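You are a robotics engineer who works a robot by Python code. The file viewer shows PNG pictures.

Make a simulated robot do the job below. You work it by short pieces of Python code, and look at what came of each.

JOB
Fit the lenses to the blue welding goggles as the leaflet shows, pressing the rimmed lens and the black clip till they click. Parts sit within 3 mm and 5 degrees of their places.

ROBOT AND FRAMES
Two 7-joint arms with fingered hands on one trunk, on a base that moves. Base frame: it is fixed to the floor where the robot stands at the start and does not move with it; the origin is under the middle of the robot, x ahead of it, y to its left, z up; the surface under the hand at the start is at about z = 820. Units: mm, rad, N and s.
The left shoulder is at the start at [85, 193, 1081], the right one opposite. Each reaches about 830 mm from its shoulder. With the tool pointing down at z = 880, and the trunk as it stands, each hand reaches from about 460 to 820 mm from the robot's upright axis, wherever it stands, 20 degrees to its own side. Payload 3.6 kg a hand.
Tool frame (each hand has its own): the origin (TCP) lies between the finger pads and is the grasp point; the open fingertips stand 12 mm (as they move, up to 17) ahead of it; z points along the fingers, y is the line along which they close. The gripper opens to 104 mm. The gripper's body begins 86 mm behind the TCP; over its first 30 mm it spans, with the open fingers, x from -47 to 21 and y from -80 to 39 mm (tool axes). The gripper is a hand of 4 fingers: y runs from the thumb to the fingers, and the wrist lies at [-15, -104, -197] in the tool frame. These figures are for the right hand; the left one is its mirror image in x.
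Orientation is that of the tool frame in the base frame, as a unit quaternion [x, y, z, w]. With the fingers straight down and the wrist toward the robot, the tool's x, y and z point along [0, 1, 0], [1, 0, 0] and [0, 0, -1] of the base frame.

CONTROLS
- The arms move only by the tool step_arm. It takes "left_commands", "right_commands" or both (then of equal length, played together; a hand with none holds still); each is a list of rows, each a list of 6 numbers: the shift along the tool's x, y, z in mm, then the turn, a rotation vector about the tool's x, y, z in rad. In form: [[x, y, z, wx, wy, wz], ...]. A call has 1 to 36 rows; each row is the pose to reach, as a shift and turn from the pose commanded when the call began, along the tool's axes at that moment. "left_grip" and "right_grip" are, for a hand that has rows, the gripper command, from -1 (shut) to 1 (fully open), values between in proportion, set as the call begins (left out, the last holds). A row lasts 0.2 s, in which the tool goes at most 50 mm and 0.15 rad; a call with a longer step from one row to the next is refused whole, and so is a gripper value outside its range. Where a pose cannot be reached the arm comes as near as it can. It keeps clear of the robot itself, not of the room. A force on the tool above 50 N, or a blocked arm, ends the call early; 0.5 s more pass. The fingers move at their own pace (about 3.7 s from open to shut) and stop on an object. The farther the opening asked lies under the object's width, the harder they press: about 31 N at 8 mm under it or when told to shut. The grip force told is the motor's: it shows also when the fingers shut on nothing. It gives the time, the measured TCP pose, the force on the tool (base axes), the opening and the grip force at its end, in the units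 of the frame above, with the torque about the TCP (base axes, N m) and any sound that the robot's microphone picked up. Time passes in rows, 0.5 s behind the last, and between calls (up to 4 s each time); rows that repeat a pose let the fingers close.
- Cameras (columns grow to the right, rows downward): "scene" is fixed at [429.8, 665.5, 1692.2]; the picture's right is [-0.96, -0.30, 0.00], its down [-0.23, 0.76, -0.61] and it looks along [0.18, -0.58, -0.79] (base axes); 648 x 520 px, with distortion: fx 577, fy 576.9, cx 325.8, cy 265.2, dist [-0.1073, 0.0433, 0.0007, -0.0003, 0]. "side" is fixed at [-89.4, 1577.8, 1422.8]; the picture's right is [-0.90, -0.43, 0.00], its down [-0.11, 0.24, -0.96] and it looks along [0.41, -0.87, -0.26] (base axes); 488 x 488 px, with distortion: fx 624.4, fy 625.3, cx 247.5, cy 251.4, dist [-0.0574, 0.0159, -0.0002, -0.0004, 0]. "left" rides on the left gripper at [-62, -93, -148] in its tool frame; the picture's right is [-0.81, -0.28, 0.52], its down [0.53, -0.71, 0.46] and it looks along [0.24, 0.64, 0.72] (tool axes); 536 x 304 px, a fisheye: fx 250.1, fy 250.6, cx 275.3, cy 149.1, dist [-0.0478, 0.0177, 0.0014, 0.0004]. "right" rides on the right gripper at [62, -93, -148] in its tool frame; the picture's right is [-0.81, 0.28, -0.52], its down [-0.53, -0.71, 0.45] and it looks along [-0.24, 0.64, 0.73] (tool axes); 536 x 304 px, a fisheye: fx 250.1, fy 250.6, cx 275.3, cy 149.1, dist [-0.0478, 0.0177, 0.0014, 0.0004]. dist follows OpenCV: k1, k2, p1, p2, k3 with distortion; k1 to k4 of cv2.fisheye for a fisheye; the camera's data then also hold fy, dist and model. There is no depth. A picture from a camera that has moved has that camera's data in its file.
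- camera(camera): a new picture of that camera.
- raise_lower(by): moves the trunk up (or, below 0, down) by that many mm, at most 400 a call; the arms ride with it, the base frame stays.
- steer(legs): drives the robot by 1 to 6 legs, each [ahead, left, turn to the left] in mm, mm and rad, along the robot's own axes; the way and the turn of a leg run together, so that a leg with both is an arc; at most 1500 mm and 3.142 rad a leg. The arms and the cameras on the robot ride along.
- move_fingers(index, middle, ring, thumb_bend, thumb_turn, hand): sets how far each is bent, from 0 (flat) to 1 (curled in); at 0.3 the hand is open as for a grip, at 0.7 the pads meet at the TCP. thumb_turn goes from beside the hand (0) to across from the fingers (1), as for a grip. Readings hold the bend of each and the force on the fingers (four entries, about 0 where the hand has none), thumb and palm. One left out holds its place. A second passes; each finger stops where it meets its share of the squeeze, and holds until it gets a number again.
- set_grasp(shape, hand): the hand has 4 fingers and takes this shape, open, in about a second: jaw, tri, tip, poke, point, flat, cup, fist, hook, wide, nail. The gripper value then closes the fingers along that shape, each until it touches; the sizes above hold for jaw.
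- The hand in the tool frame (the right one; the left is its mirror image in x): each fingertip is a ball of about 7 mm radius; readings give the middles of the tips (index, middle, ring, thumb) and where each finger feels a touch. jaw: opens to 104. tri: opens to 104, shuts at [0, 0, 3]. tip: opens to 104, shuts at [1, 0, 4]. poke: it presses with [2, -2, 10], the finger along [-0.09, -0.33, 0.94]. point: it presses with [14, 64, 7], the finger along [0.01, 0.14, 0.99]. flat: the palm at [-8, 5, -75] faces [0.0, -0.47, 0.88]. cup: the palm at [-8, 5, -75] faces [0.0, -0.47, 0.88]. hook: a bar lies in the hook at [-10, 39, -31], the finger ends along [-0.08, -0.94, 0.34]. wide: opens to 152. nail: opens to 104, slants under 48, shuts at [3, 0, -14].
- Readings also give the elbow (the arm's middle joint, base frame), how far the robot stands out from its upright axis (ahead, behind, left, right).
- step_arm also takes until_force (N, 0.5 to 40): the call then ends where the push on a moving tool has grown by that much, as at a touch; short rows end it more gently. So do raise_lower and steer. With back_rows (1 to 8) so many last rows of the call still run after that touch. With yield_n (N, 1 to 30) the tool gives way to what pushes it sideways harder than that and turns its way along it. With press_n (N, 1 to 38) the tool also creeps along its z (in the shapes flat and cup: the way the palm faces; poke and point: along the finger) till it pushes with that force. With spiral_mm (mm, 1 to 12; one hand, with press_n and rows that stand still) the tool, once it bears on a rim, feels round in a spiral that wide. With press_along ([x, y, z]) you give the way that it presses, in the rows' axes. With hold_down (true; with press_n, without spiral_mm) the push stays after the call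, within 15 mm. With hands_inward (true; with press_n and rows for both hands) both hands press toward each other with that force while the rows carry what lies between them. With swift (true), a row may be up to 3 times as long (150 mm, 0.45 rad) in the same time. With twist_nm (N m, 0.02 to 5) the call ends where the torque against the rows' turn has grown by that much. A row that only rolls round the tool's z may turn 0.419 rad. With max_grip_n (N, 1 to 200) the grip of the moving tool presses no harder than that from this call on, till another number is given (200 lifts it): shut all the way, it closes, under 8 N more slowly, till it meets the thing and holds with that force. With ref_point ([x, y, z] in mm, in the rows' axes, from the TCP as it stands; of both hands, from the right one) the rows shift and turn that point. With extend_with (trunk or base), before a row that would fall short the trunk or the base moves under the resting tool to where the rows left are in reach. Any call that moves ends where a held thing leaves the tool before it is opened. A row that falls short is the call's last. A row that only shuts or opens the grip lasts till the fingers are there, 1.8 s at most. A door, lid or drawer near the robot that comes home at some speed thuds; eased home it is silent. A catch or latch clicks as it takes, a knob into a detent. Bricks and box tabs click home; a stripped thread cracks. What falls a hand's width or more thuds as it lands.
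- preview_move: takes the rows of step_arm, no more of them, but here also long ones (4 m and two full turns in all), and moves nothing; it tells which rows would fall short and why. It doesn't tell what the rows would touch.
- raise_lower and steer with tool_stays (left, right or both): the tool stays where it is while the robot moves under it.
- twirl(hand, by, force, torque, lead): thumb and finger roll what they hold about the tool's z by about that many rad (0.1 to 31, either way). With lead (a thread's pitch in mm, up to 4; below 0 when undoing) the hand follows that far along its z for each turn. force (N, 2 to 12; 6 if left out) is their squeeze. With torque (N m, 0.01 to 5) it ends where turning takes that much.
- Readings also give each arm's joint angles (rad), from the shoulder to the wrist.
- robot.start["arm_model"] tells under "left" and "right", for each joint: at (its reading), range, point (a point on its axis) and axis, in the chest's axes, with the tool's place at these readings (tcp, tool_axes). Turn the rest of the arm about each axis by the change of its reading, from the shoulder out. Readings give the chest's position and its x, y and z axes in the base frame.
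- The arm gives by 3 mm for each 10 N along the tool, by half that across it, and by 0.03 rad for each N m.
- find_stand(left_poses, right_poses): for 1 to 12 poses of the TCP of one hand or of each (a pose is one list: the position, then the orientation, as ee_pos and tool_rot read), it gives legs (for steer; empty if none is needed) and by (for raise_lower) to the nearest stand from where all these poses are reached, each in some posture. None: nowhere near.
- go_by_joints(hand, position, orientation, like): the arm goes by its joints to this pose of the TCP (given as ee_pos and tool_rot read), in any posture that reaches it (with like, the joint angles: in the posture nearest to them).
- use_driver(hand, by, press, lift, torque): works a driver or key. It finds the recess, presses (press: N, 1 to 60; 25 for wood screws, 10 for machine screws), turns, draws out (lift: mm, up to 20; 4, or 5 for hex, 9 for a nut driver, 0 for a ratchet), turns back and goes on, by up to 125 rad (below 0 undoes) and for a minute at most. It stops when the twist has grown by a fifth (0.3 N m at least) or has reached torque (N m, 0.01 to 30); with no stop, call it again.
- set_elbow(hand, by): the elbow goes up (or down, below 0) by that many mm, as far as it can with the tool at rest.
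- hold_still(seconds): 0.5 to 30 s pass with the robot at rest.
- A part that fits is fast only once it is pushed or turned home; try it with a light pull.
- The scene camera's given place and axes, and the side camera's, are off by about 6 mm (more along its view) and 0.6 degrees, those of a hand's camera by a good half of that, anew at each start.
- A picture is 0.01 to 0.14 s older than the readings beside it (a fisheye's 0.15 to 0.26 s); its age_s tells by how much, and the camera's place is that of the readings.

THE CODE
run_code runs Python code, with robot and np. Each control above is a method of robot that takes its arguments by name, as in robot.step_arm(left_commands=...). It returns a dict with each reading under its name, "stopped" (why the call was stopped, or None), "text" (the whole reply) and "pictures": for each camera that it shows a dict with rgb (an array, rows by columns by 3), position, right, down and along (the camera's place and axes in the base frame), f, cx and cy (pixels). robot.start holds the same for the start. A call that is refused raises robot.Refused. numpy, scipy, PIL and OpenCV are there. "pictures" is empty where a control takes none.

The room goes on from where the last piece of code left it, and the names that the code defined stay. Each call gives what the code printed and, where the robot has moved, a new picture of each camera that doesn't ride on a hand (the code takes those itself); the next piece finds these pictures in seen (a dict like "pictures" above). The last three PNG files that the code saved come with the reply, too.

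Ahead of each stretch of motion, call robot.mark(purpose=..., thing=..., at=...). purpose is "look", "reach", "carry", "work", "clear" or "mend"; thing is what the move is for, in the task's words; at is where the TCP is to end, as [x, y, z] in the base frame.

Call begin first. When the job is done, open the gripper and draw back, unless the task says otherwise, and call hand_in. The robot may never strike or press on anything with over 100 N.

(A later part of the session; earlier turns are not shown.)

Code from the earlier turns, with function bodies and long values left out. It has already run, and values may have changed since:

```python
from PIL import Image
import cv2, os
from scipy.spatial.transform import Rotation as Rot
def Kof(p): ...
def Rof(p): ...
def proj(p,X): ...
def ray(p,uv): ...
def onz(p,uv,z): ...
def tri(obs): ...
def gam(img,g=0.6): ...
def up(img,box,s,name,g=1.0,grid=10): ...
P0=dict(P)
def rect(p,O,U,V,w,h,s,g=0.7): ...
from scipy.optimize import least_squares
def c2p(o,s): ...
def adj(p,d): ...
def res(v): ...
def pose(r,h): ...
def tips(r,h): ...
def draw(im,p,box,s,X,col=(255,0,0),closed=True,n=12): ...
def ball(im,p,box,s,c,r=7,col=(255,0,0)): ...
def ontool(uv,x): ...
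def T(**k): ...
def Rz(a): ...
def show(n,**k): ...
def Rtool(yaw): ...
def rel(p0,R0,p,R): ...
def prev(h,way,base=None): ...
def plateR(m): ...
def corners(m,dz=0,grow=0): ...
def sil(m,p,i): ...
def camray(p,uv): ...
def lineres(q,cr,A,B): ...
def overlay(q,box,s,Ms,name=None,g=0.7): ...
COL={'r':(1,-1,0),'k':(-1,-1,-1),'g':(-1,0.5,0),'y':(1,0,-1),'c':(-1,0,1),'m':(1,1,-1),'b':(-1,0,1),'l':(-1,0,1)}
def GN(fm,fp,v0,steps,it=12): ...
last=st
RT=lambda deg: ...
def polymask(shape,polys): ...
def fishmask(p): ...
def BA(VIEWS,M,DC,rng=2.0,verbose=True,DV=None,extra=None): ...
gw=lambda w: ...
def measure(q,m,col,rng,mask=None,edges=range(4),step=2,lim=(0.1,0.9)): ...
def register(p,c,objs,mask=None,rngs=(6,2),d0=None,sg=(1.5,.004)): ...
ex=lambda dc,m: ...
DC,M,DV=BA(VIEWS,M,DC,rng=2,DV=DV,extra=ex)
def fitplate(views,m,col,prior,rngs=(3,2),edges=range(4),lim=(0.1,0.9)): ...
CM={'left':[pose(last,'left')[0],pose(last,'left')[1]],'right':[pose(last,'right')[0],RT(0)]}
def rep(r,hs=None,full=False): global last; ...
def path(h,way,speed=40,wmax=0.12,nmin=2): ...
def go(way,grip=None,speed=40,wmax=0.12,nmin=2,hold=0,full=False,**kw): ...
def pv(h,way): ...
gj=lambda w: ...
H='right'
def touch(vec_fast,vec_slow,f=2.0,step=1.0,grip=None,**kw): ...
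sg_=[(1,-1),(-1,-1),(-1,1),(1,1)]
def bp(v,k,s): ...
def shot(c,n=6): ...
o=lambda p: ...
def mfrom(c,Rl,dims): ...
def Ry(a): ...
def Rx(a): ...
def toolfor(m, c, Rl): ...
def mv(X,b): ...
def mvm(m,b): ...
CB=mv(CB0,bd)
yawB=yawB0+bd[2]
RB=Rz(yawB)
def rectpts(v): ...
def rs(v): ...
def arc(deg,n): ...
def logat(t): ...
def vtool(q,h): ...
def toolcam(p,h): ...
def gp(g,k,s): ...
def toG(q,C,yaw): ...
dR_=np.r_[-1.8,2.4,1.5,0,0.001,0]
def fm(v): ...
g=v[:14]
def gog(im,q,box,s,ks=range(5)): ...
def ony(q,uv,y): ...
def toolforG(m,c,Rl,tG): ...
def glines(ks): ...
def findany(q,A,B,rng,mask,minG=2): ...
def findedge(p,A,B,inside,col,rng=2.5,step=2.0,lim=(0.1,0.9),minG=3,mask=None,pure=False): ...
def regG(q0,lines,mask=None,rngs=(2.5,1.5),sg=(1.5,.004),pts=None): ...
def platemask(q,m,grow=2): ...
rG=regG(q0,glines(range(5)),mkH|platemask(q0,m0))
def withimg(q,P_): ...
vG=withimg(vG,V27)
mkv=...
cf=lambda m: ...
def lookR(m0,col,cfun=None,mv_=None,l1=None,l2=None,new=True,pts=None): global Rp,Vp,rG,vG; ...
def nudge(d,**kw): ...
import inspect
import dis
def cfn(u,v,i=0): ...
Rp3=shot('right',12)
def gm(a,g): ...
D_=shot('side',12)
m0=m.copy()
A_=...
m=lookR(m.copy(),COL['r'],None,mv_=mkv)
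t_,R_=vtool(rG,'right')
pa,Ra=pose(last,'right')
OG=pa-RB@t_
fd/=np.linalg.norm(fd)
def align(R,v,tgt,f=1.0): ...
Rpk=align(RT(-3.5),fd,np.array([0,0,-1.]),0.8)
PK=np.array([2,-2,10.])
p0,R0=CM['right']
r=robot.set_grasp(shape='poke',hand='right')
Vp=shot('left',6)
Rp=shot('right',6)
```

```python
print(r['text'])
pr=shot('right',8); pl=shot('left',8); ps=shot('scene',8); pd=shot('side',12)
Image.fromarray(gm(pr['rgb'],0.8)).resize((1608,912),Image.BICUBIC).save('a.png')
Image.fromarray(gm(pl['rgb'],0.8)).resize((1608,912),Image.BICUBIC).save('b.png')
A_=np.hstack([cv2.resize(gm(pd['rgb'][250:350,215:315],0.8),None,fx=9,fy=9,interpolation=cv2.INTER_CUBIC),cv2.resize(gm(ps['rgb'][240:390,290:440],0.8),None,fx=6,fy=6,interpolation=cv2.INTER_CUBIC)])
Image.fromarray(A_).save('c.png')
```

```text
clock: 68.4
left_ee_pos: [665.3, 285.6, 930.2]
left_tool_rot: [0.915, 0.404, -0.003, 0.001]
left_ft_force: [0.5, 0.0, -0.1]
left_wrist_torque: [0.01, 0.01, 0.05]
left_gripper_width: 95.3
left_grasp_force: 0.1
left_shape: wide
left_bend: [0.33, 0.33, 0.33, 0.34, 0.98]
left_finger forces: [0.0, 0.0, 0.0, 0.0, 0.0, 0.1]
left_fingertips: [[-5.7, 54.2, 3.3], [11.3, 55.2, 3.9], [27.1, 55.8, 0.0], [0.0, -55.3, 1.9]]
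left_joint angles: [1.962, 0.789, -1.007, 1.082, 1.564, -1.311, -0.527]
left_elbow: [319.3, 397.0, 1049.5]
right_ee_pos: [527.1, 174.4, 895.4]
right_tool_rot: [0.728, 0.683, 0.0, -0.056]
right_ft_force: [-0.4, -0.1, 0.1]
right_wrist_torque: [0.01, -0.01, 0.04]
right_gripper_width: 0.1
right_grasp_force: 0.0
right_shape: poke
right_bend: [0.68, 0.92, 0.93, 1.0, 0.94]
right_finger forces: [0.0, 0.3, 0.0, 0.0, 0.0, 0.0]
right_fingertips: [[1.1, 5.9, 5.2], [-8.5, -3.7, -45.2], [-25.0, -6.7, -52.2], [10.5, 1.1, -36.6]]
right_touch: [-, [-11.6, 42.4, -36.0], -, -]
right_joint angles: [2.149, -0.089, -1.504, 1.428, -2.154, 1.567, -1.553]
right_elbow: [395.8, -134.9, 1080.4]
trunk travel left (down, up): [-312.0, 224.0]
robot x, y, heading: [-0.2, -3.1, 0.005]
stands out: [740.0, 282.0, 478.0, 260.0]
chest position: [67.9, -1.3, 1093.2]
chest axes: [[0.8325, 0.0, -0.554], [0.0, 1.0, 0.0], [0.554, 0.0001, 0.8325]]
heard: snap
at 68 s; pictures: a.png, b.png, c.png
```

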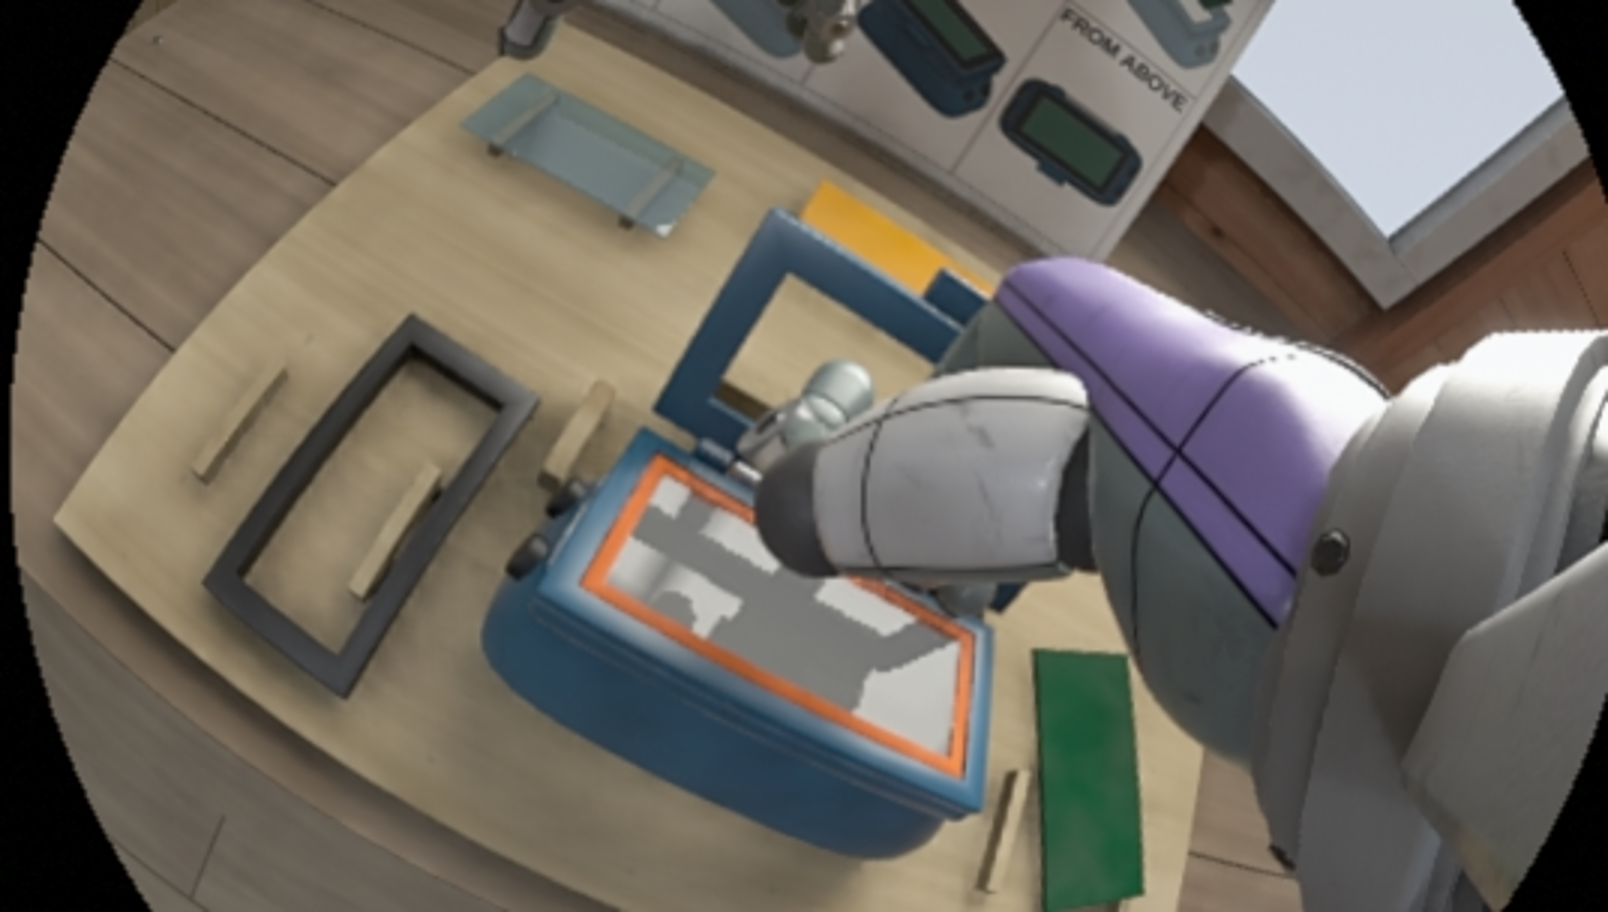

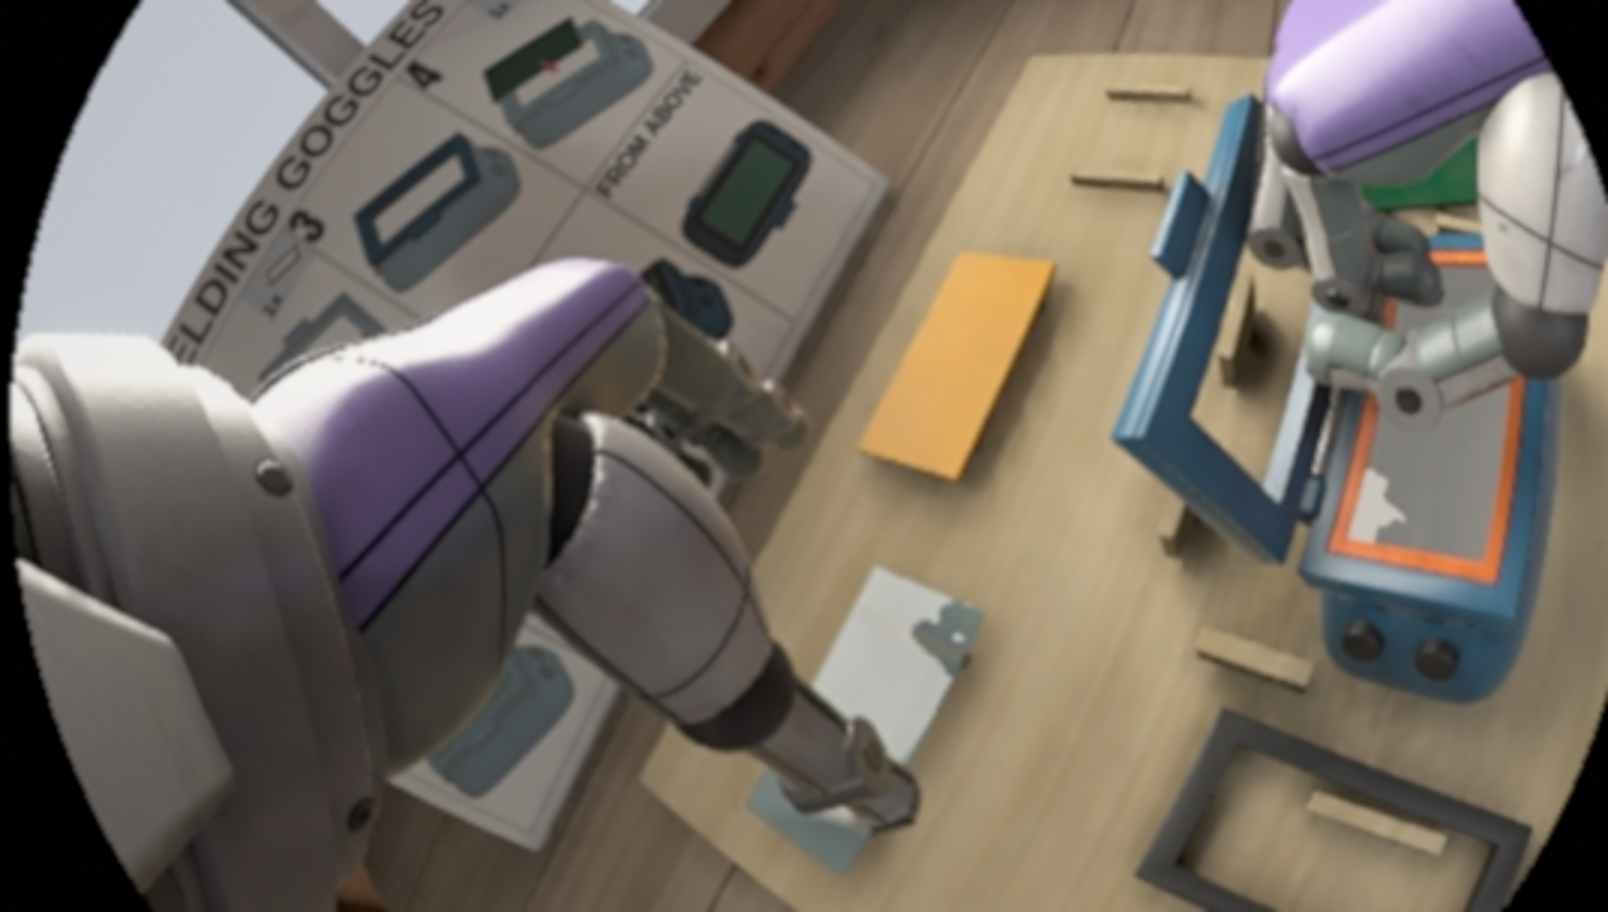

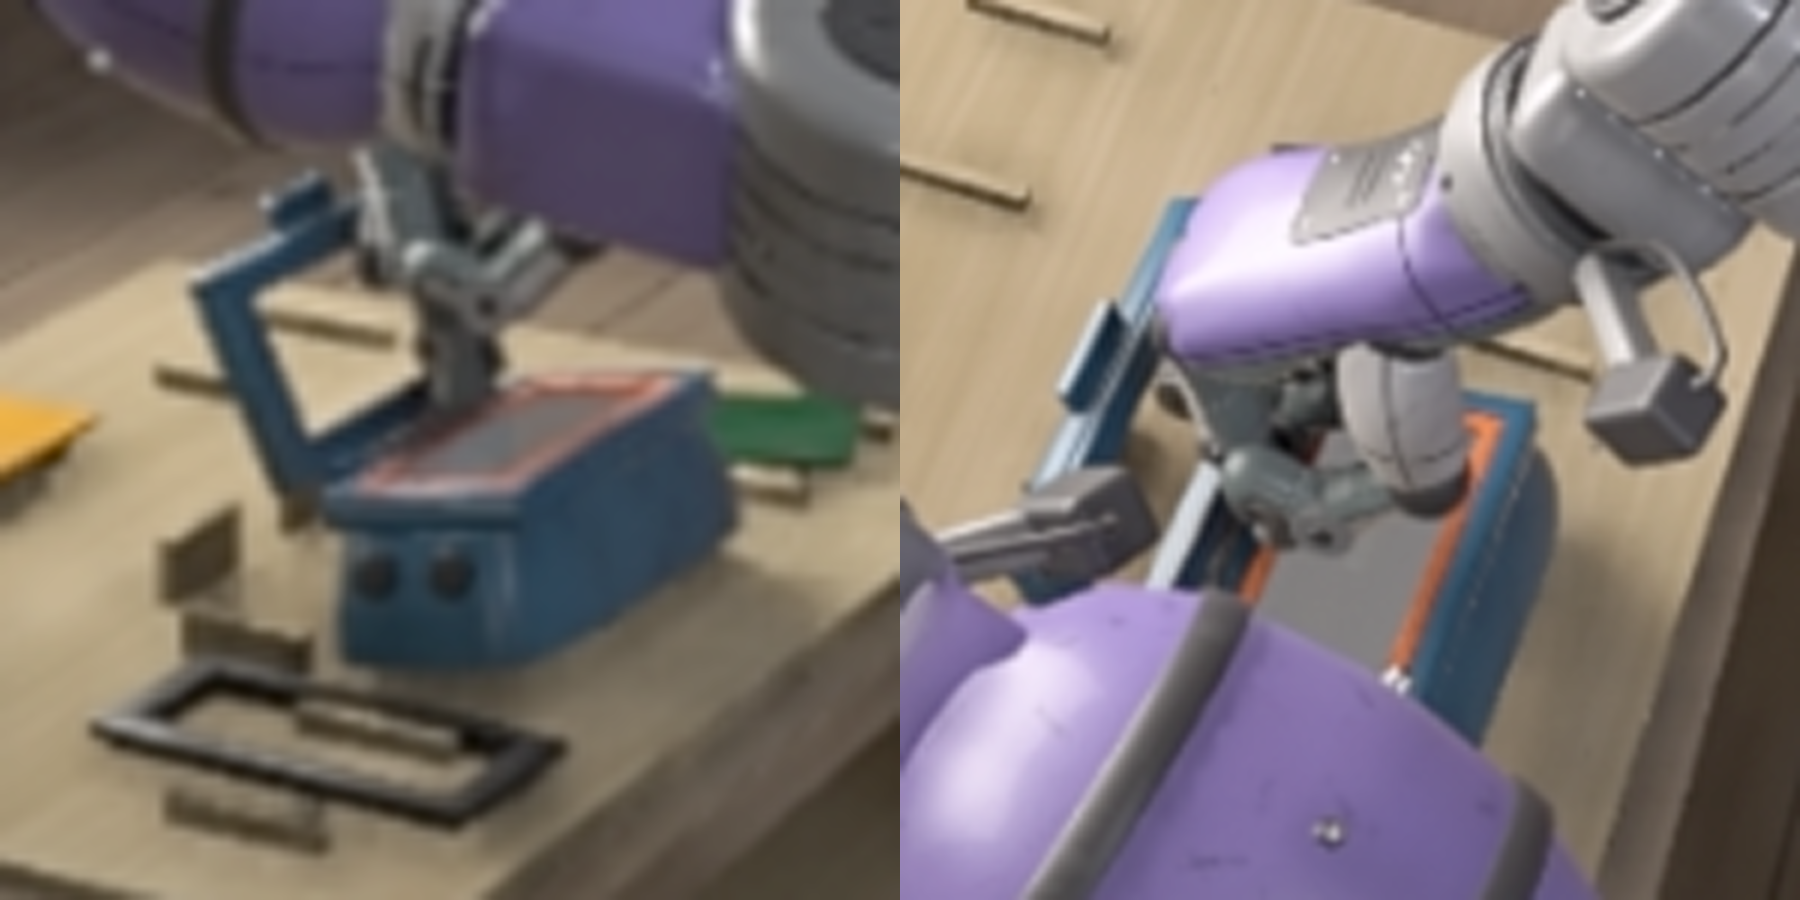

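```python
print(g); print(sg_)
GP={k:np.array([gp(g,k,s) for s in sg_]) for k in range(5)}
for k in GP: print(k,GP[k].round(1).tolist())
print(vG.keys(), vG['position'])
dis.dis(lookR)
```

```text
ys(['position', 'right', 'down', 'along', 'f', 'cx', 'cy', 'fy', 'dist', 'model', 'age_s', 'rgb', 'rgbf', 'std']) [-15.9  128.52 203.49]
  2           RESUME                   0

  4           LOAD_FAST                6 (new)
              TO_BOOL
              POP_JUMP_IF_FALSE       42 (to L1)
              LOAD_GLOBAL              1 (shot + NULL)
              LOAD_CONST               1 ('right')
              CALL                     1
              STORE_GLOBAL             1 (Rp)
              LOAD_GLOBAL              1 (shot + NULL)
              LOAD_CONST               2 ('left')
              CALL                     1
              STORE_GLOBAL             2 (Vp)
              LOAD_GLOBAL              7 (withimg + NULL)
              LOAD_GLOBAL              8 (vG)
              LOAD_GLOBAL              4 (Vp)
              CALL                     2
              STORE_GLOBAL             4 (vG)

  5   L1:     LOAD_GLOBAL             11 (toG + NULL)
              LOAD_GLOBAL             13 (adj + NULL)
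              LOAD_GLOBAL              2 (Rp)
              LOAD_GLOBAL             14 (DC)
              LOAD_CONST               1 ('right')
              BINARY_SUBSCR
              LOAD_GLOBAL             16 (dR_)
              BINARY_OP                0 (+)
              CALL                     2
              LOAD_GLOBAL             18 (CB)
              LOAD_GLOBAL             20 (yawB)
              CALL                     3
              STORE_FAST               8 (q0)
              LOAD_GLOBAL             22 (mkH)
              LOAD_GLOBAL             25 (platemask + NULL)
              LOAD_FAST_LOAD_FAST    128 (q0, m0)
              LOAD_CONST               3 (3)
              CALL                     3
              BINARY_OP                7 (|)
              STORE_FAST               9 (mk)

  6           LOAD_GLOBAL             27 (regG + NULL)
              LOAD_FAST_LOAD_FAST    132 (q0, l1)
              COPY                     1
              TO_BOOL
              POP_JUMP_IF_TRUE        29 (to L2)
              POP_TOP
              LOAD_GLOBAL             29 (glines + NULL)
              LOAD_CONST               3 (3)
              LOAD_CONST               4 (4)
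              BUILD_LIST               2
              CALL                     1
              LOAD_GLOBAL             29 (glines + NULL)
              LOAD_CONST               5 (0)
              BUILD_LIST               1
              CALL                     1
              LOAD_CONST               6 (2)
              LOAD_CONST               3 (3)
              BINARY_SLICE
              BINARY_OP                0 (+)
      L2:     LOAD_FAST                9 (mk)
              LOAD_CONST               7 ((6, 3))
              LOAD_CONST               8 ((4, 0.005))
              LOAD_FAST                7 (pts)
              LOAD_CONST               9 (('rngs', 'sg', 'pts'))
              CALL_KW                  6
              STORE_FAST              10 (q1)

  7           LOAD_GLOBAL             27 (regG + NULL)
              LOAD_FAST_LOAD_FAST    165 (q1, l2)
              COPY                     1
              TO_BOOL
              POP_JUMP_IF_TRUE        20 (to L3)
              POP_TOP
              LOAD_GLOBAL             29 (glines + NULL)
              LOAD_GLOBAL             31 (range + NULL)
              LOAD_CONST              10 (5)
              CALL                     1
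              CALL                     1
      L3:     LOAD_FAST                9 (mk)
              LOAD_CONST              11 ((1.5,))
              LOAD_CONST              12 ((3, 0.004))
              LOAD_CONST              13 (('rngs', 'sg'))
              CALL_KW                  5
              STORE_GLOBAL            16 (rG)

  8           LOAD_GLOBAL             35 (fitplate + NULL)
              LOAD_GLOBAL             32 (rG)
              LOAD_GLOBAL             22 (mkH)
              BUILD_TUPLE              2
              LOAD_GLOBAL              8 (vG)
              LOAD_FAST                3 (mv_)
              BUILD_TUPLE              2
              BUILD_LIST               2
              LOAD_FAST_LOAD_FAST      1 (m0, col)
              LOAD_FAST                2 (cfun)
              COPY                     1
              TO_BOOL
              POP_JUMP_IF_TRUE         3 (to L4)
              POP_TOP
              LOAD_CONST              14 (<code object <lambda> at 0x7fda84e78d30, file "code62", line 8>)
              MAKE_FUNCTION
      L4:     LOAD_CONST              15 ((4, 2, 1.5))
              LOAD_CONST              16 (('rngs',))
              CALL_KW                  5
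              STORE_FAST              11 (m)
              LOAD_GLOBAL             37 (vtool + NULL)
              LOAD_GLOBAL             32 (rG)
              LOAD_CONST               1 ('right')
              CALL                     2
              UNPACK_SEQUENCE          2
              STORE_FAST_STORE_FAST  205 (t, R)
              LOAD_GLOBAL             39 (print + NULL)
              LOAD_GLOBAL             41 (corners + NULL)
              LOAD_FAST               11 (m)
              CALL                     1
              LOAD_GLOBAL             41 (corners + NULL)
              LOAD_FAST               11 (m)
              CALL                     1
              LOAD_FAST               12 (t)
              BINARY_OP               10 (-)
              LOAD_FAST               13 (R)
              BINARY_OP                4 (@)
              CALL                     2
              POP_TOP

  9           LOAD_GLOBAL             42 (Image)
              LOAD_ATTR               45 (fromarray + NULL|self)
              LOAD_GLOBAL             47 (gog + NULL)
              LOAD_GLOBAL             49 (overlay + NULL)
              LOAD_GLOBAL              8 (vG)
              LOAD_CONST              17 ((370, 40, 530, 210))
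              LOAD_CONST              18 (7)
              LOAD_FAST               11 (m)
              BUILD_LIST               1
              CALL                     4
              LOAD_GLOBAL              8 (vG)
              LOAD_CONST              17 ((370, 40, 530, 210))
              LOAD_CONST              18 (7)
              LOAD_CONST               5 (0)
              LOAD_CONST              19 (1)
              BUILD_LIST               2
              CALL                     5
              CALL                     1
              LOAD_ATTR               51 (save + NULL|self)
              LOAD_CONST              20 ('b.png')
              CALL                     1
              POP_TOP

 10           LOAD_GLOBAL             42 (Image)
              LOAD_ATTR               45 (fromarray + NULL|self)
              LOAD_GLOBAL             47 (gog + NULL)
              LOAD_GLOBAL             49 (overlay + NULL)
              LOAD_GLOBAL             32 (rG)
              LOAD_CONST              21 ((185, 75, 325, 235))
              LOAD_CONST              18 (7)
              LOAD_FAST               11 (m)
              BUILD_LIST               1
              CALL                     4
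              LOAD_GLOBAL             32 (rG)
              LOAD_CONST              21 ((185, 75, 325, 235))
              LOAD_CONST              18 (7)
              BUILD_LIST               0
              LOAD_CONST              22 ((0, 1, 3, 4))
              LIST_EXTEND              1
              CALL                     5
              CALL                     1
              LOAD_ATTR               51 (save + NULL|self)
              LOAD_CONST              23 ('a.png')
              CALL                     1
              POP_TOP

 11           LOAD_FAST               11 (m)
              RETURN_VALUE

Disassembly of <code object <lambda> at 0x7fda84e78d30, file "code62", line 8>:
  8           RESUME                   0
              LOAD_CONST               1 (0)
              BUILD_LIST               1
              RETURN_VALUE
at 68 s; pictures: none, as the robot has not moved
```

```python
print(g); print(sg_)
for k in GP: print(k,GP[k].round(1).tolist())
def pick(k,sx,sy):
    P_=GP[k]; c=P_.mean(0); ax=0 if k<3 else 2
    return P_[np.argmax((P_[:,ax]-c[ax])*sx+(P_[:,1]-c[1])*sy)]
HG=np.array([36,0,0.5])
def gpt(x,k,sx,sy):
    if k=='L': p=np.array([25.5*sx,54*sy,x[7]])
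    else: p=pick(k,sx,sy)
    if k in (3,4): p=HG+Rot.from_rotvec([0,x[6],0]).apply(p-HG)
    return Rot.from_rotvec(x[3:6]).apply(p)+x[:3]
def rightG(P_,off=(1.5,0.3,-1.9)):
    q=toG(adj(P_,DC['right']+dR_),CB,yawB); q=dict(q); q['position']=np.array(q['position'])+off; return q
qr=rightG(pr); ql=withimg(vG,pl)
obsR=[((0,1,1),(213.7,141.7)),((3,-1,1),(217.2,136.2)),(('L',1,1),(219,150.6)),(('L',-1,1),(192.6,194.3)),(('L',1,-1),(324.5,211)),(('L',-1,-1),(321.3,259.3)),((4,-1,1),(235.8,132.8)),((4,1,1),(262.3,90.2)),((0,-1,-1),(326.7,270.3)),((3,1,1),(257,69.5))]
obsL=[(('L',1,1),(442.3,183.3)),(('L',-1,1),(498,194.3)),((0,1,1),(432.7,190)),((0,-1,1),(504.5,205)),((3,-1,1),(427,187)),((4,-1,1),(426.3,167.5)),((4,1,1),(396,138.5)),((3,1,1),(380.5,146))]
def resg(x):
    q=dict(qr); q['position']=qr['position']+x[8:11]
    o=[proj(q,gpt(x,*a))[0]-b for a,b in obsR]+[proj(ql,gpt(x,*a))[0]-b for a,b in obsL]
    return np.r_[np.concatenate(o),x[8:11]/3]
sol=least_squares(resg,np.array([-45,0,10,0,0.2,0,0,0,0,0,0.]))
xg=sol.x; print(xg[:3],np.degrees(xg[3:7]),xg[7:],sol.fun.round(1))
```

```text
[32.71 62.03 25.97 54.42 20.75 49.07  3.65 45.23 35.14  0.27 32.13 62.1  21.35 49.44]
[(1, -1), (-1, -1), (-1, 1), (1, 1)]
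0 [[32.7, -62.0, -0.0], [-32.7, -62.0, -0.0], [-32.7, 62.0, -0.0], [32.7, 62.0, -0.0]]
1 [[26.0, -54.4, -0.0], [-26.0, -54.4, -0.0], [-26.0, 54.4, -0.0], [26.0, 54.4, -0.0]]
2 [[20.7, -49.1, -3.6], [-20.7, -49.1, -3.6], [-20.7, 49.1, -3.6], [20.7, 49.1, -3.6]]
3 [[53.9, -62.1, 66.1], [36.5, -62.1, 4.2], [36.5, 62.1, 4.2], [53.9, 62.1, 66.1]]
4 [[51.0, -49.4, 55.7], [39.4, -49.4, 14.6], [39.4, 49.4, 14.6], [51.0, 49.4, 55.7]]
[-39.28  -0.89   8.9 ] [-0.04 17.7  -1.63  0.61] [0.69 0.21 0.34 1.3 ] [ 0.  -0.2 -0.1 -0.5  0.   0.2  0.4 -0.   0.2  0.4 -0.8 -0.1  0.1  0.3  0.5 -0.6  0.4  0.1 -0.7  0.1  0.4 -0.7  0.1 -1.  -0.1  0.4 -0.5  0.6  0.5  0.6 -0.4
  0.1 -0.1  0.2  0.1 -0.1  0.1  0.1  0.4]
at 68 s; pictures: none, as the robot has not moved
```

```python
up(pl['rgb'],(375,80,525,245),7,'a.png',0.7,grid=10)
up(pr['rgb'],(150,110,345,295),6,'b.png',0.6,grid=10)
up(pd['rgb'],(225,265,305,335),16,'c.png',0.7,grid=5)
print(np.abs(pl['rgbf']-Vp['rgbf'])[80:240,380:520].mean(),np.abs(pl['rgbf']-Vp['rgbf'])[20:100,100:300].mean())
```

```text
0.4981553819444444 0.47337673611111114
at 68 s; pictures: a.png, b.png, c.png
```

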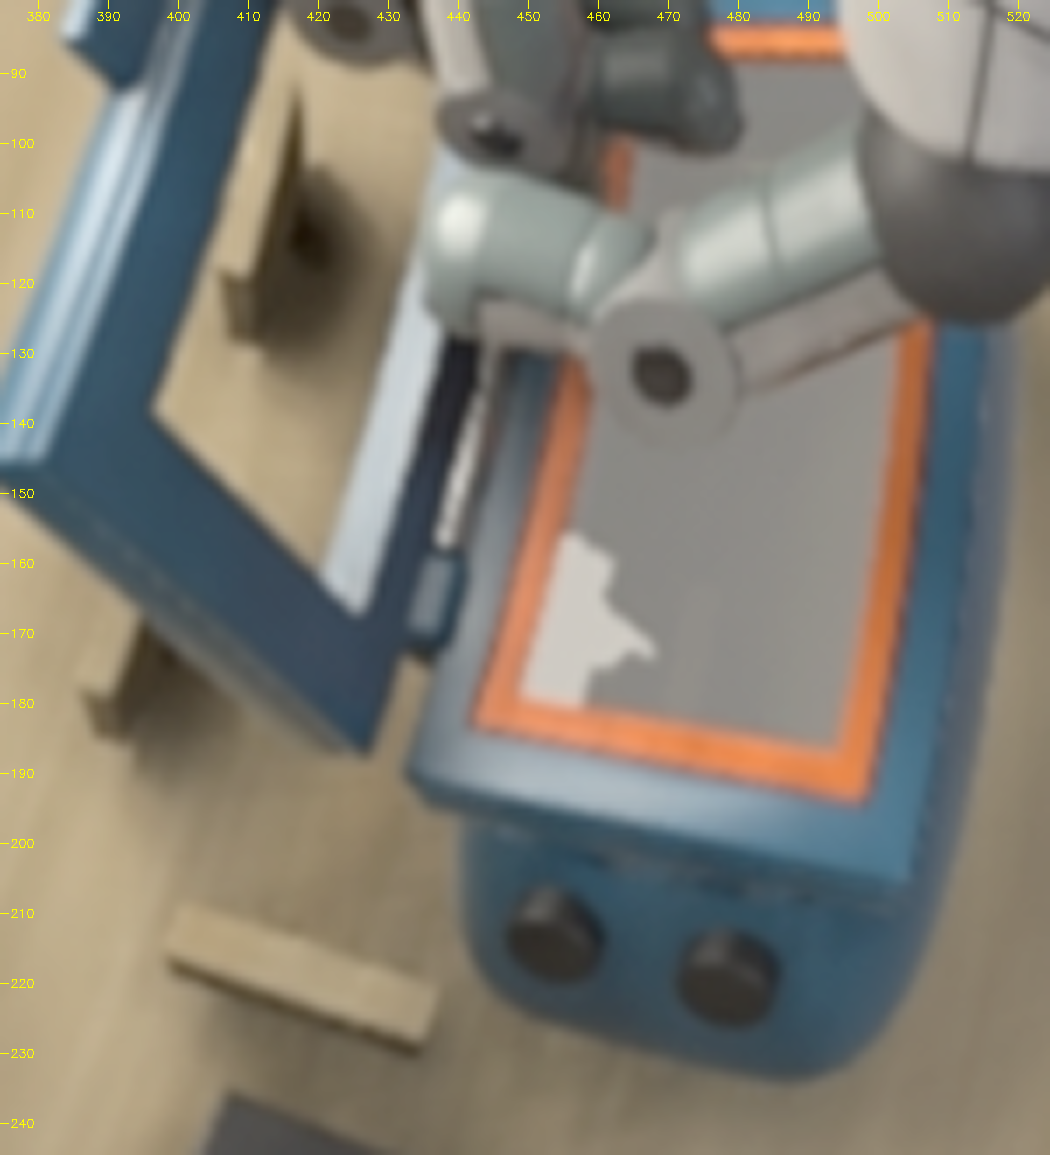

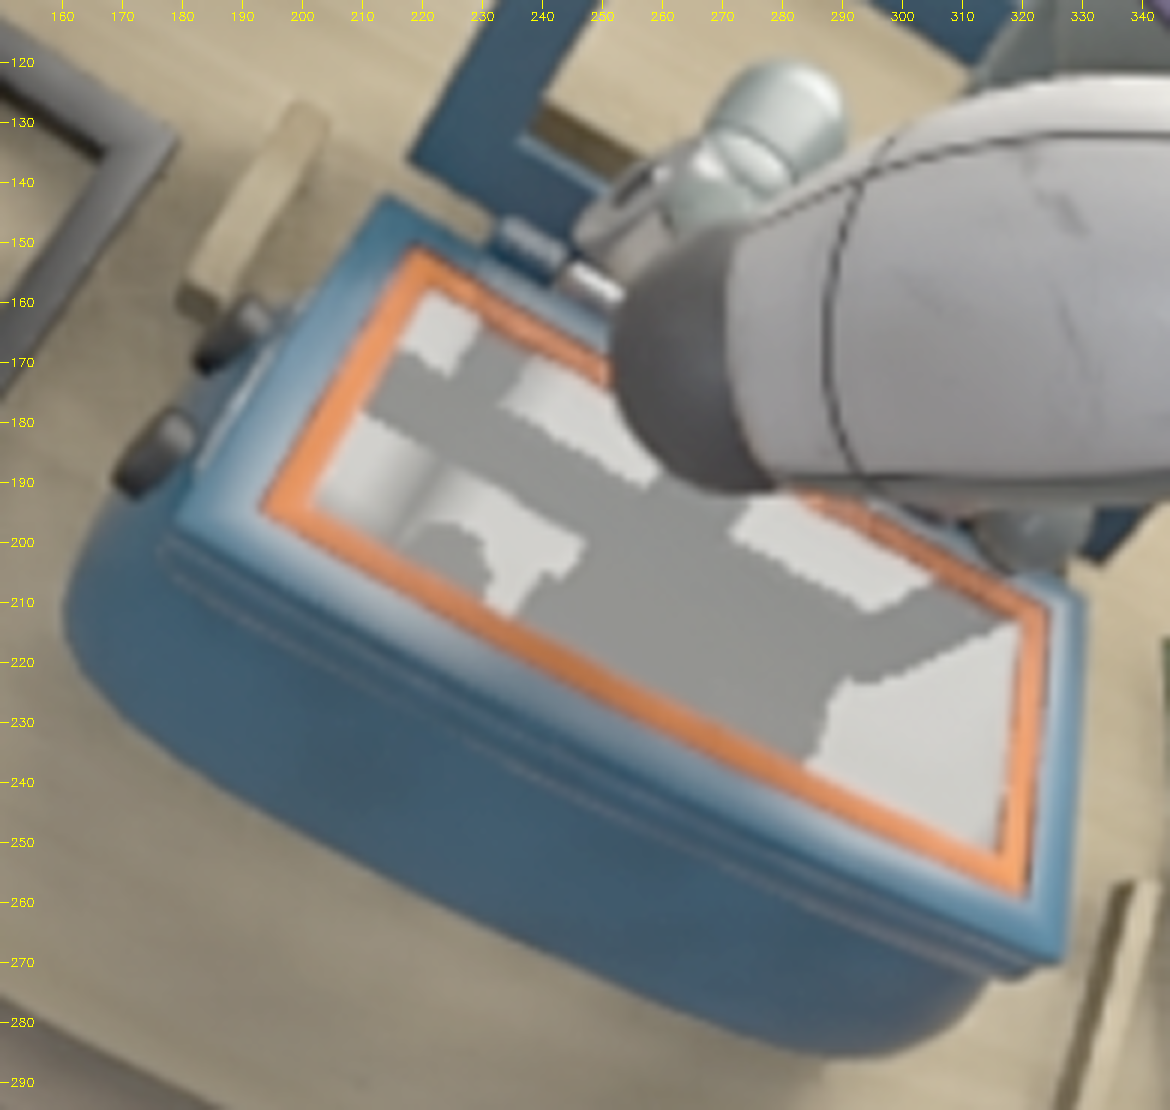

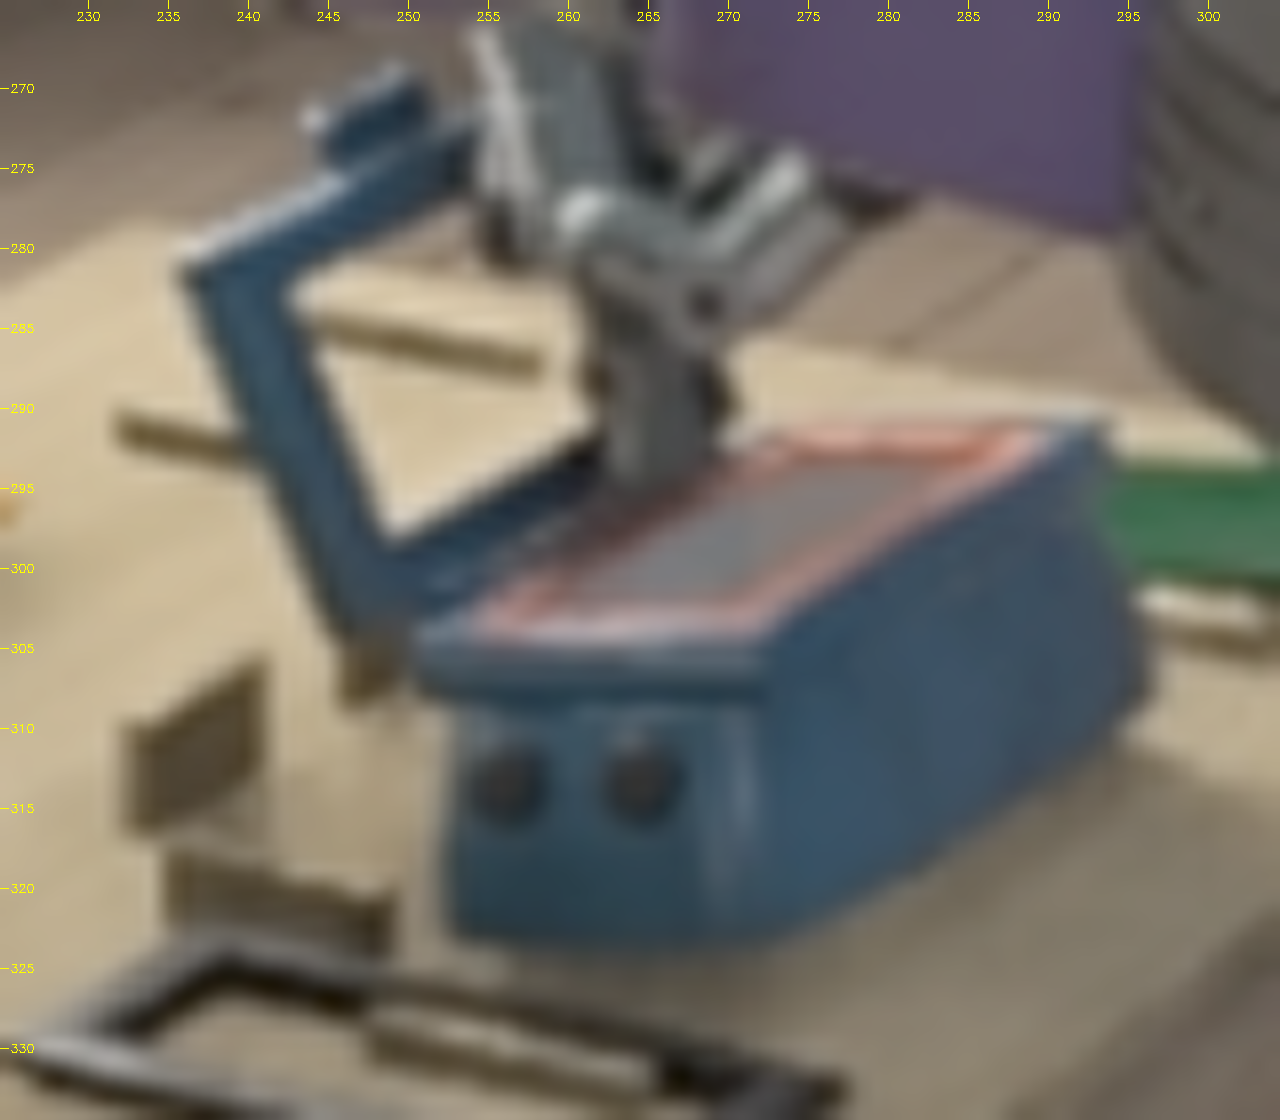

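```python
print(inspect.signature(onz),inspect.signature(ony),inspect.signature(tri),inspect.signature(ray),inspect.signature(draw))
up(Rp3['rgb'],(165,110,290,245),9,'a.png',0.5,grid=10)
up(D_['rgb'],(225,265,305,335),16,'b.png',0.6,grid=5)
up(P0['scene']['rgb'] if 'scene' in P0 else robot.start['pictures']['scene']['rgb'],(290,230,410,360),9,'c.png',0.6,grid=10)
```

```text
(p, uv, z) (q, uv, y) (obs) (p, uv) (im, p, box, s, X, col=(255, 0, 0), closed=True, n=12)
at 68 s; pictures: a.png, b.png, c.png
```

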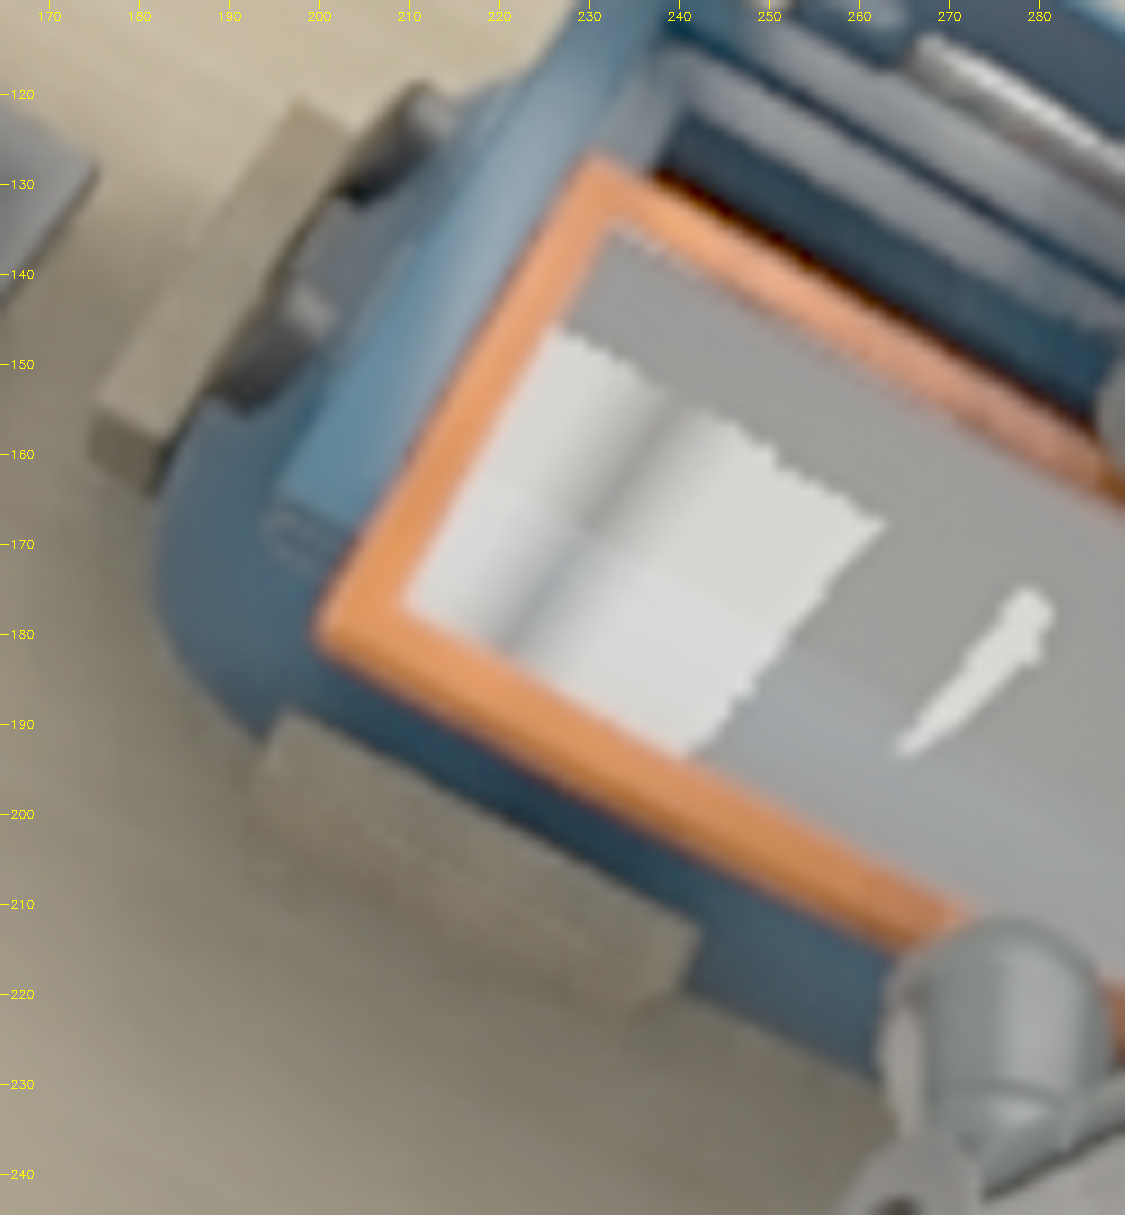

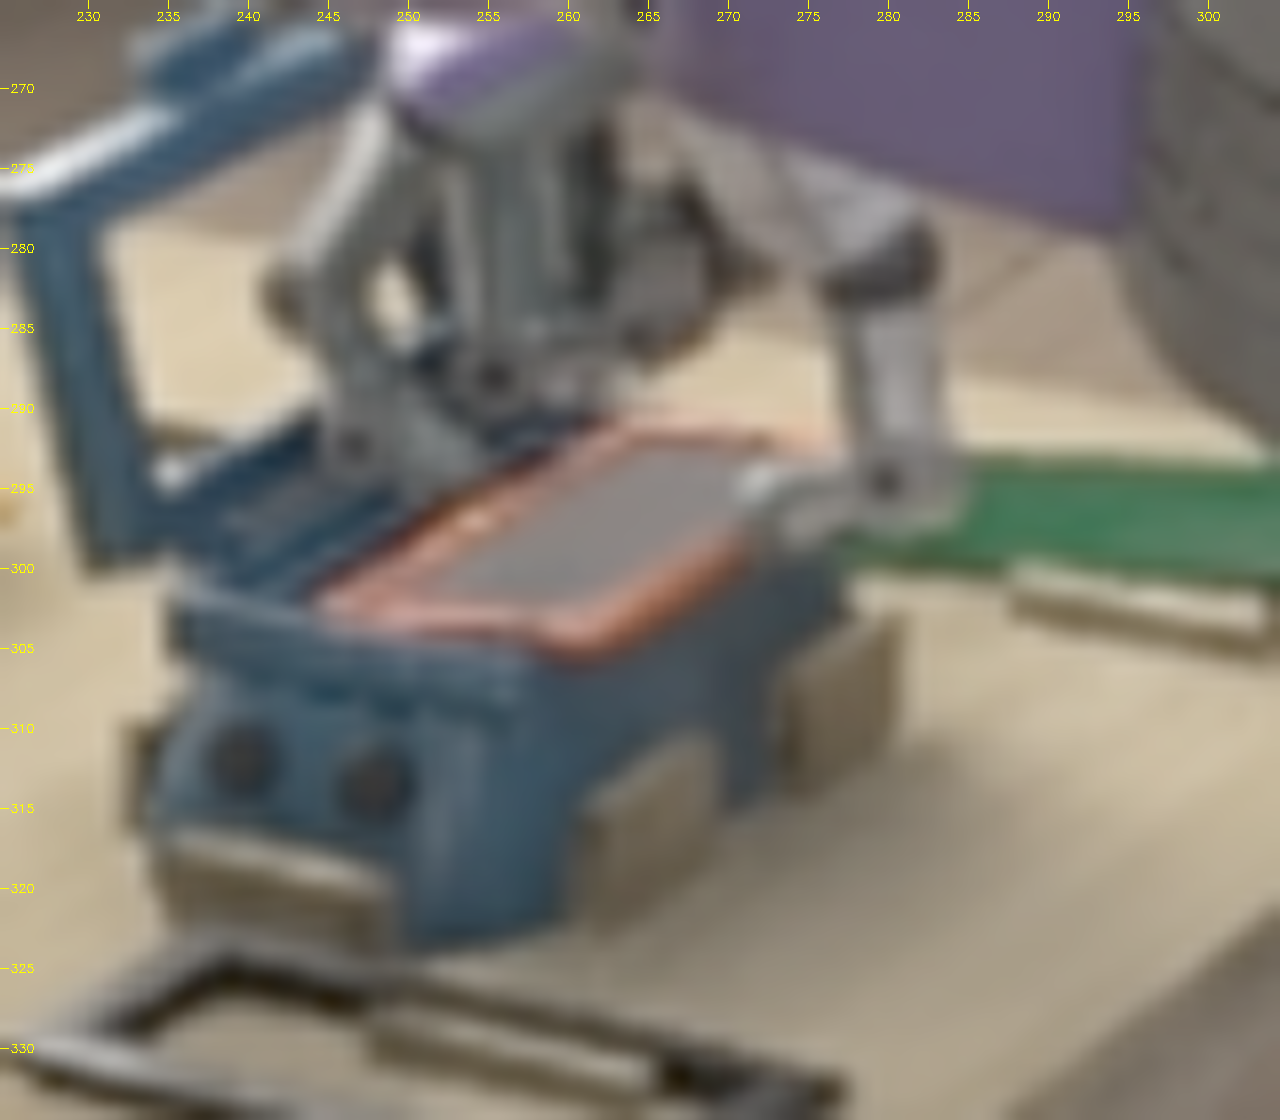

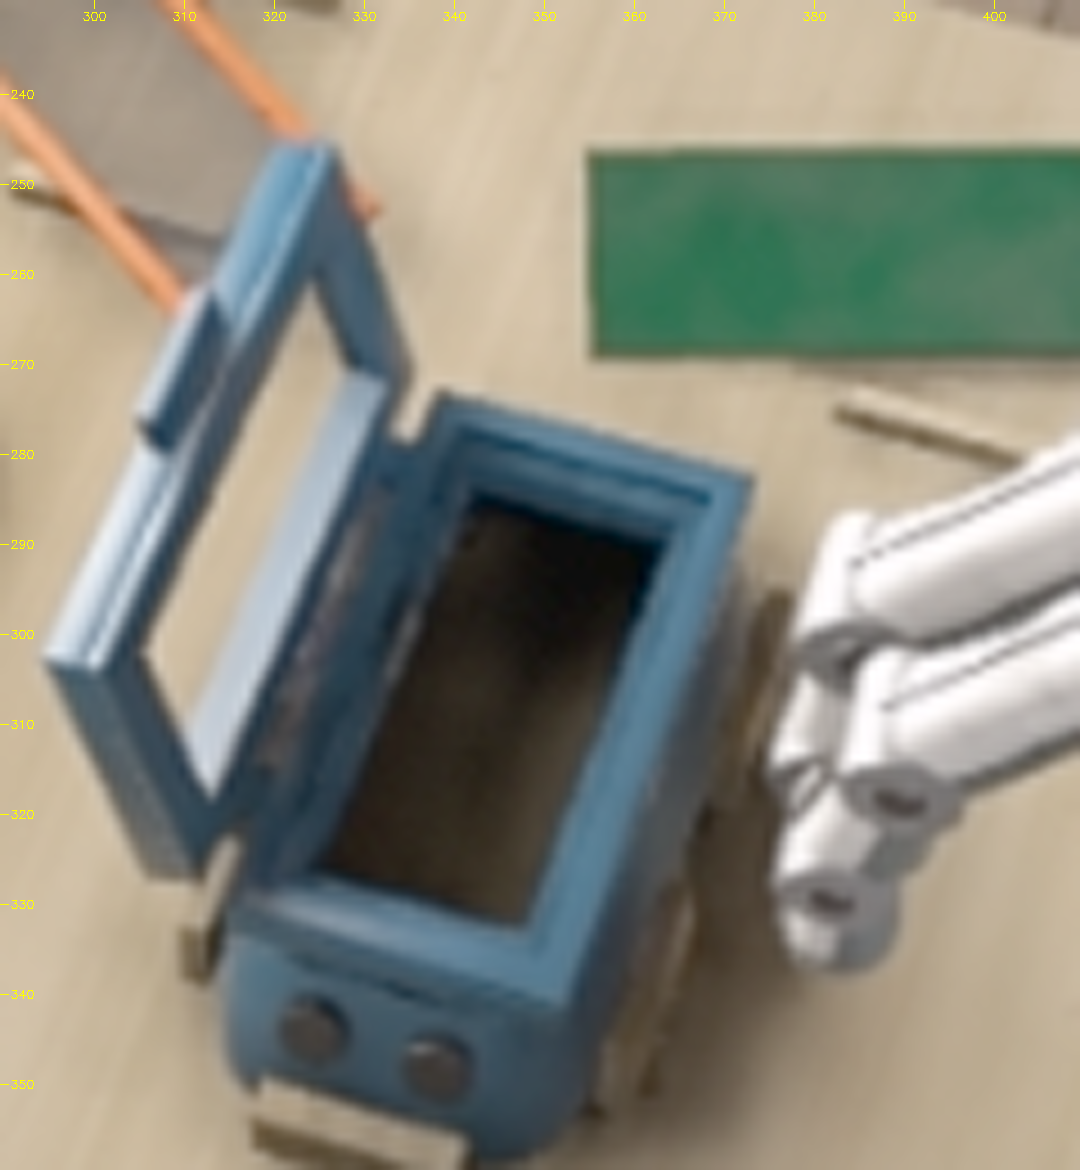

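```python
q3=rightG(Rp3,(1.89,0.06,-2.04)); qr['position']=qr['position']+xg[8:11]; xg[8:11]=0
print('end block',[tri([(ql,a),(qr,b)]) for a,b in [((401,208.5),(204.5,129.5)),((437,221),(185,159.5)),((434.5,228.5),(179,156)),((398,216),(199,126))]])
zb=-45.8
for t,b in [((406,118),(407.3,128)),((411,119),(411.7,129)),((386,177.5),(388,184.5)),((391.5,179),(393.5,186))]:
    B_=onz(ql,b,zb); B_=np.ravel(B_); print('far',B_,ony(ql,t,B_[1]))
for z in (-30,-25):
    print('near top',z,[np.ravel(onz(q3,a,z)) for a in [(196.5,188),(242.5,212.5),(240,218),(193,194)]])
print('near bottom',[np.ravel(onz(q3,a,zb)) for a in [(191.5,201),(234,223.5),(240.5,220),(261,229),(193,191),(184,181),(181.5,170),(183,162)]])
qs=toG(adj(pd,DC['side']),CB,yawB)
for a in [(0,1,1),(0,-1,1),(0,-1,-1),('L',1,1),('L',-1,1),(4,-1,1)]: print(a,proj(qs,gpt(xg,*a)), proj(qs,gpt(xg*0,*a)))
```

```text
end block [(array([ 19.6 ,  76.  , -33.48]), [array([0.1, 0.3]), array([ 0.3, -0. ])]), (array([-19.37,  76.46, -33.93]), [array([0.1, 0.5]), array([ 0.5, -0.1])]), (array([-19.38,  83.43, -34.46]), [array([0. , 0.2]), array([ 0.2, -0. ])]), (array([ 20.01,  83.21, -34.19]), [array([-0. , -0.2]), array([-0.2,  0. ])])]
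far [ 44.24 -17.43 -45.8 ] [ 43.99 -17.43 -25.49]
far [ 38.68 -17.4  -45.8 ] [ 38.05 -17.4  -25.38]
far [ 44.54  53.33 -45.8 ] [ 44.17  53.33 -25.45]
far [ 38.15  53.11 -45.8 ] [ 38.27  53.11 -25.65]
near top -30 [array([-36.08,  53.88, -30.  ]), array([-35.88,  12.89, -30.  ]), array([-41.01,  13.02, -30.  ]), array([-41.83,  54.1 , -30.  ])]
near top -25 [array([-37.84,  53.81, -25.  ]), array([-37.66,  13.93, -25.  ]), array([-42.64,  14.06, -25.  ]), array([-43.44,  54.02, -25.  ])]
near bottom [array([-42.78,  52.74, -45.8 ]), array([-42.74,  12.64, -45.8 ]), array([-37.27,   8.67, -45.8 ]), array([-36.44, -11.17, -45.8 ]), array([-34.4 ,  55.52, -45.8 ]), array([-30.65,  66.26, -45.8 ]), array([-23.12,  72.86, -45.8 ]), array([-15.96,  75.34, -45.8 ])]
(0, 1, 1) [[247.49 305.25]] [[233.9  302.34]]
(0, -1, 1) [[268.98 302.27]] [[256.23 306.76]]
(0, -1, -1) [[291.63 288.39]] [[278.22 292.79]]
('L', 1, 1) [[251.35 303.73]] [[237.89 301.89]]
('L', -1, 1) [[268.05 301.39]] [[255.24 305.31]]
(4, -1, 1) [[246.35 298.69]] [[234.11 295.14]]
at 68 s; pictures: none, as the robot has not moved
```

```python
for c in ('left','right','side','scene'):
    rr=robot.camera(camera=c); print(c,rr.get('clock'),rr['pictures'][c].get('age_s'),[k for k in rr if k not in('pictures',)][:8]); 
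print(rr['text'])
pa,Ra=pose(last,'right')
TG=(tips(last,'right')-OG)@RB
print(TG)
print(proj(ql,TG),proj(qr,TG),proj(qs,TG))
pl2=shot('left',4); pd2=shot('side',4)
print(np.abs(pl2['rgbf']-pl['rgbf'])[80:240,380:520].mean(),np.abs(pd2['rgbf']-pd['rgbf'])[265:335,225:305].mean(),np.abs(pd2['rgbf']-pd['rgbf'])[100:200,225:305].mean())
```

```text
left None 0.225 ['stopped', 'text', 'taken']
right None 0.217 ['stopped', 'text', 'taken']
side None 0.095 ['stopped', 'text', 'taken']
scene None 0.117 ['stopped', 'text', 'taken']
taken
[[-27.49   2.37  13.72]
 [-33.01 -11.07  63.85]
 [-35.52 -28.06  69.79]
 [-28.82   8.54  56.37]]
[[470.03 127.33]
 [484.68  75.9 ]
 [487.94  54.89]
 [477.69 102.22]] [[271.67 189.66]
 [320.94 182.08]
 [346.71 194.26]
 [290.75 166.37]] [[265.44 294.51]
 [269.96 275.08]
 [273.83 271.36]
 [264.98 279.6 ]]
0.509350818452381 0.36559523809523814 0.36070486111111116
at 68 s; pictures: none, as the robot has not moved
```

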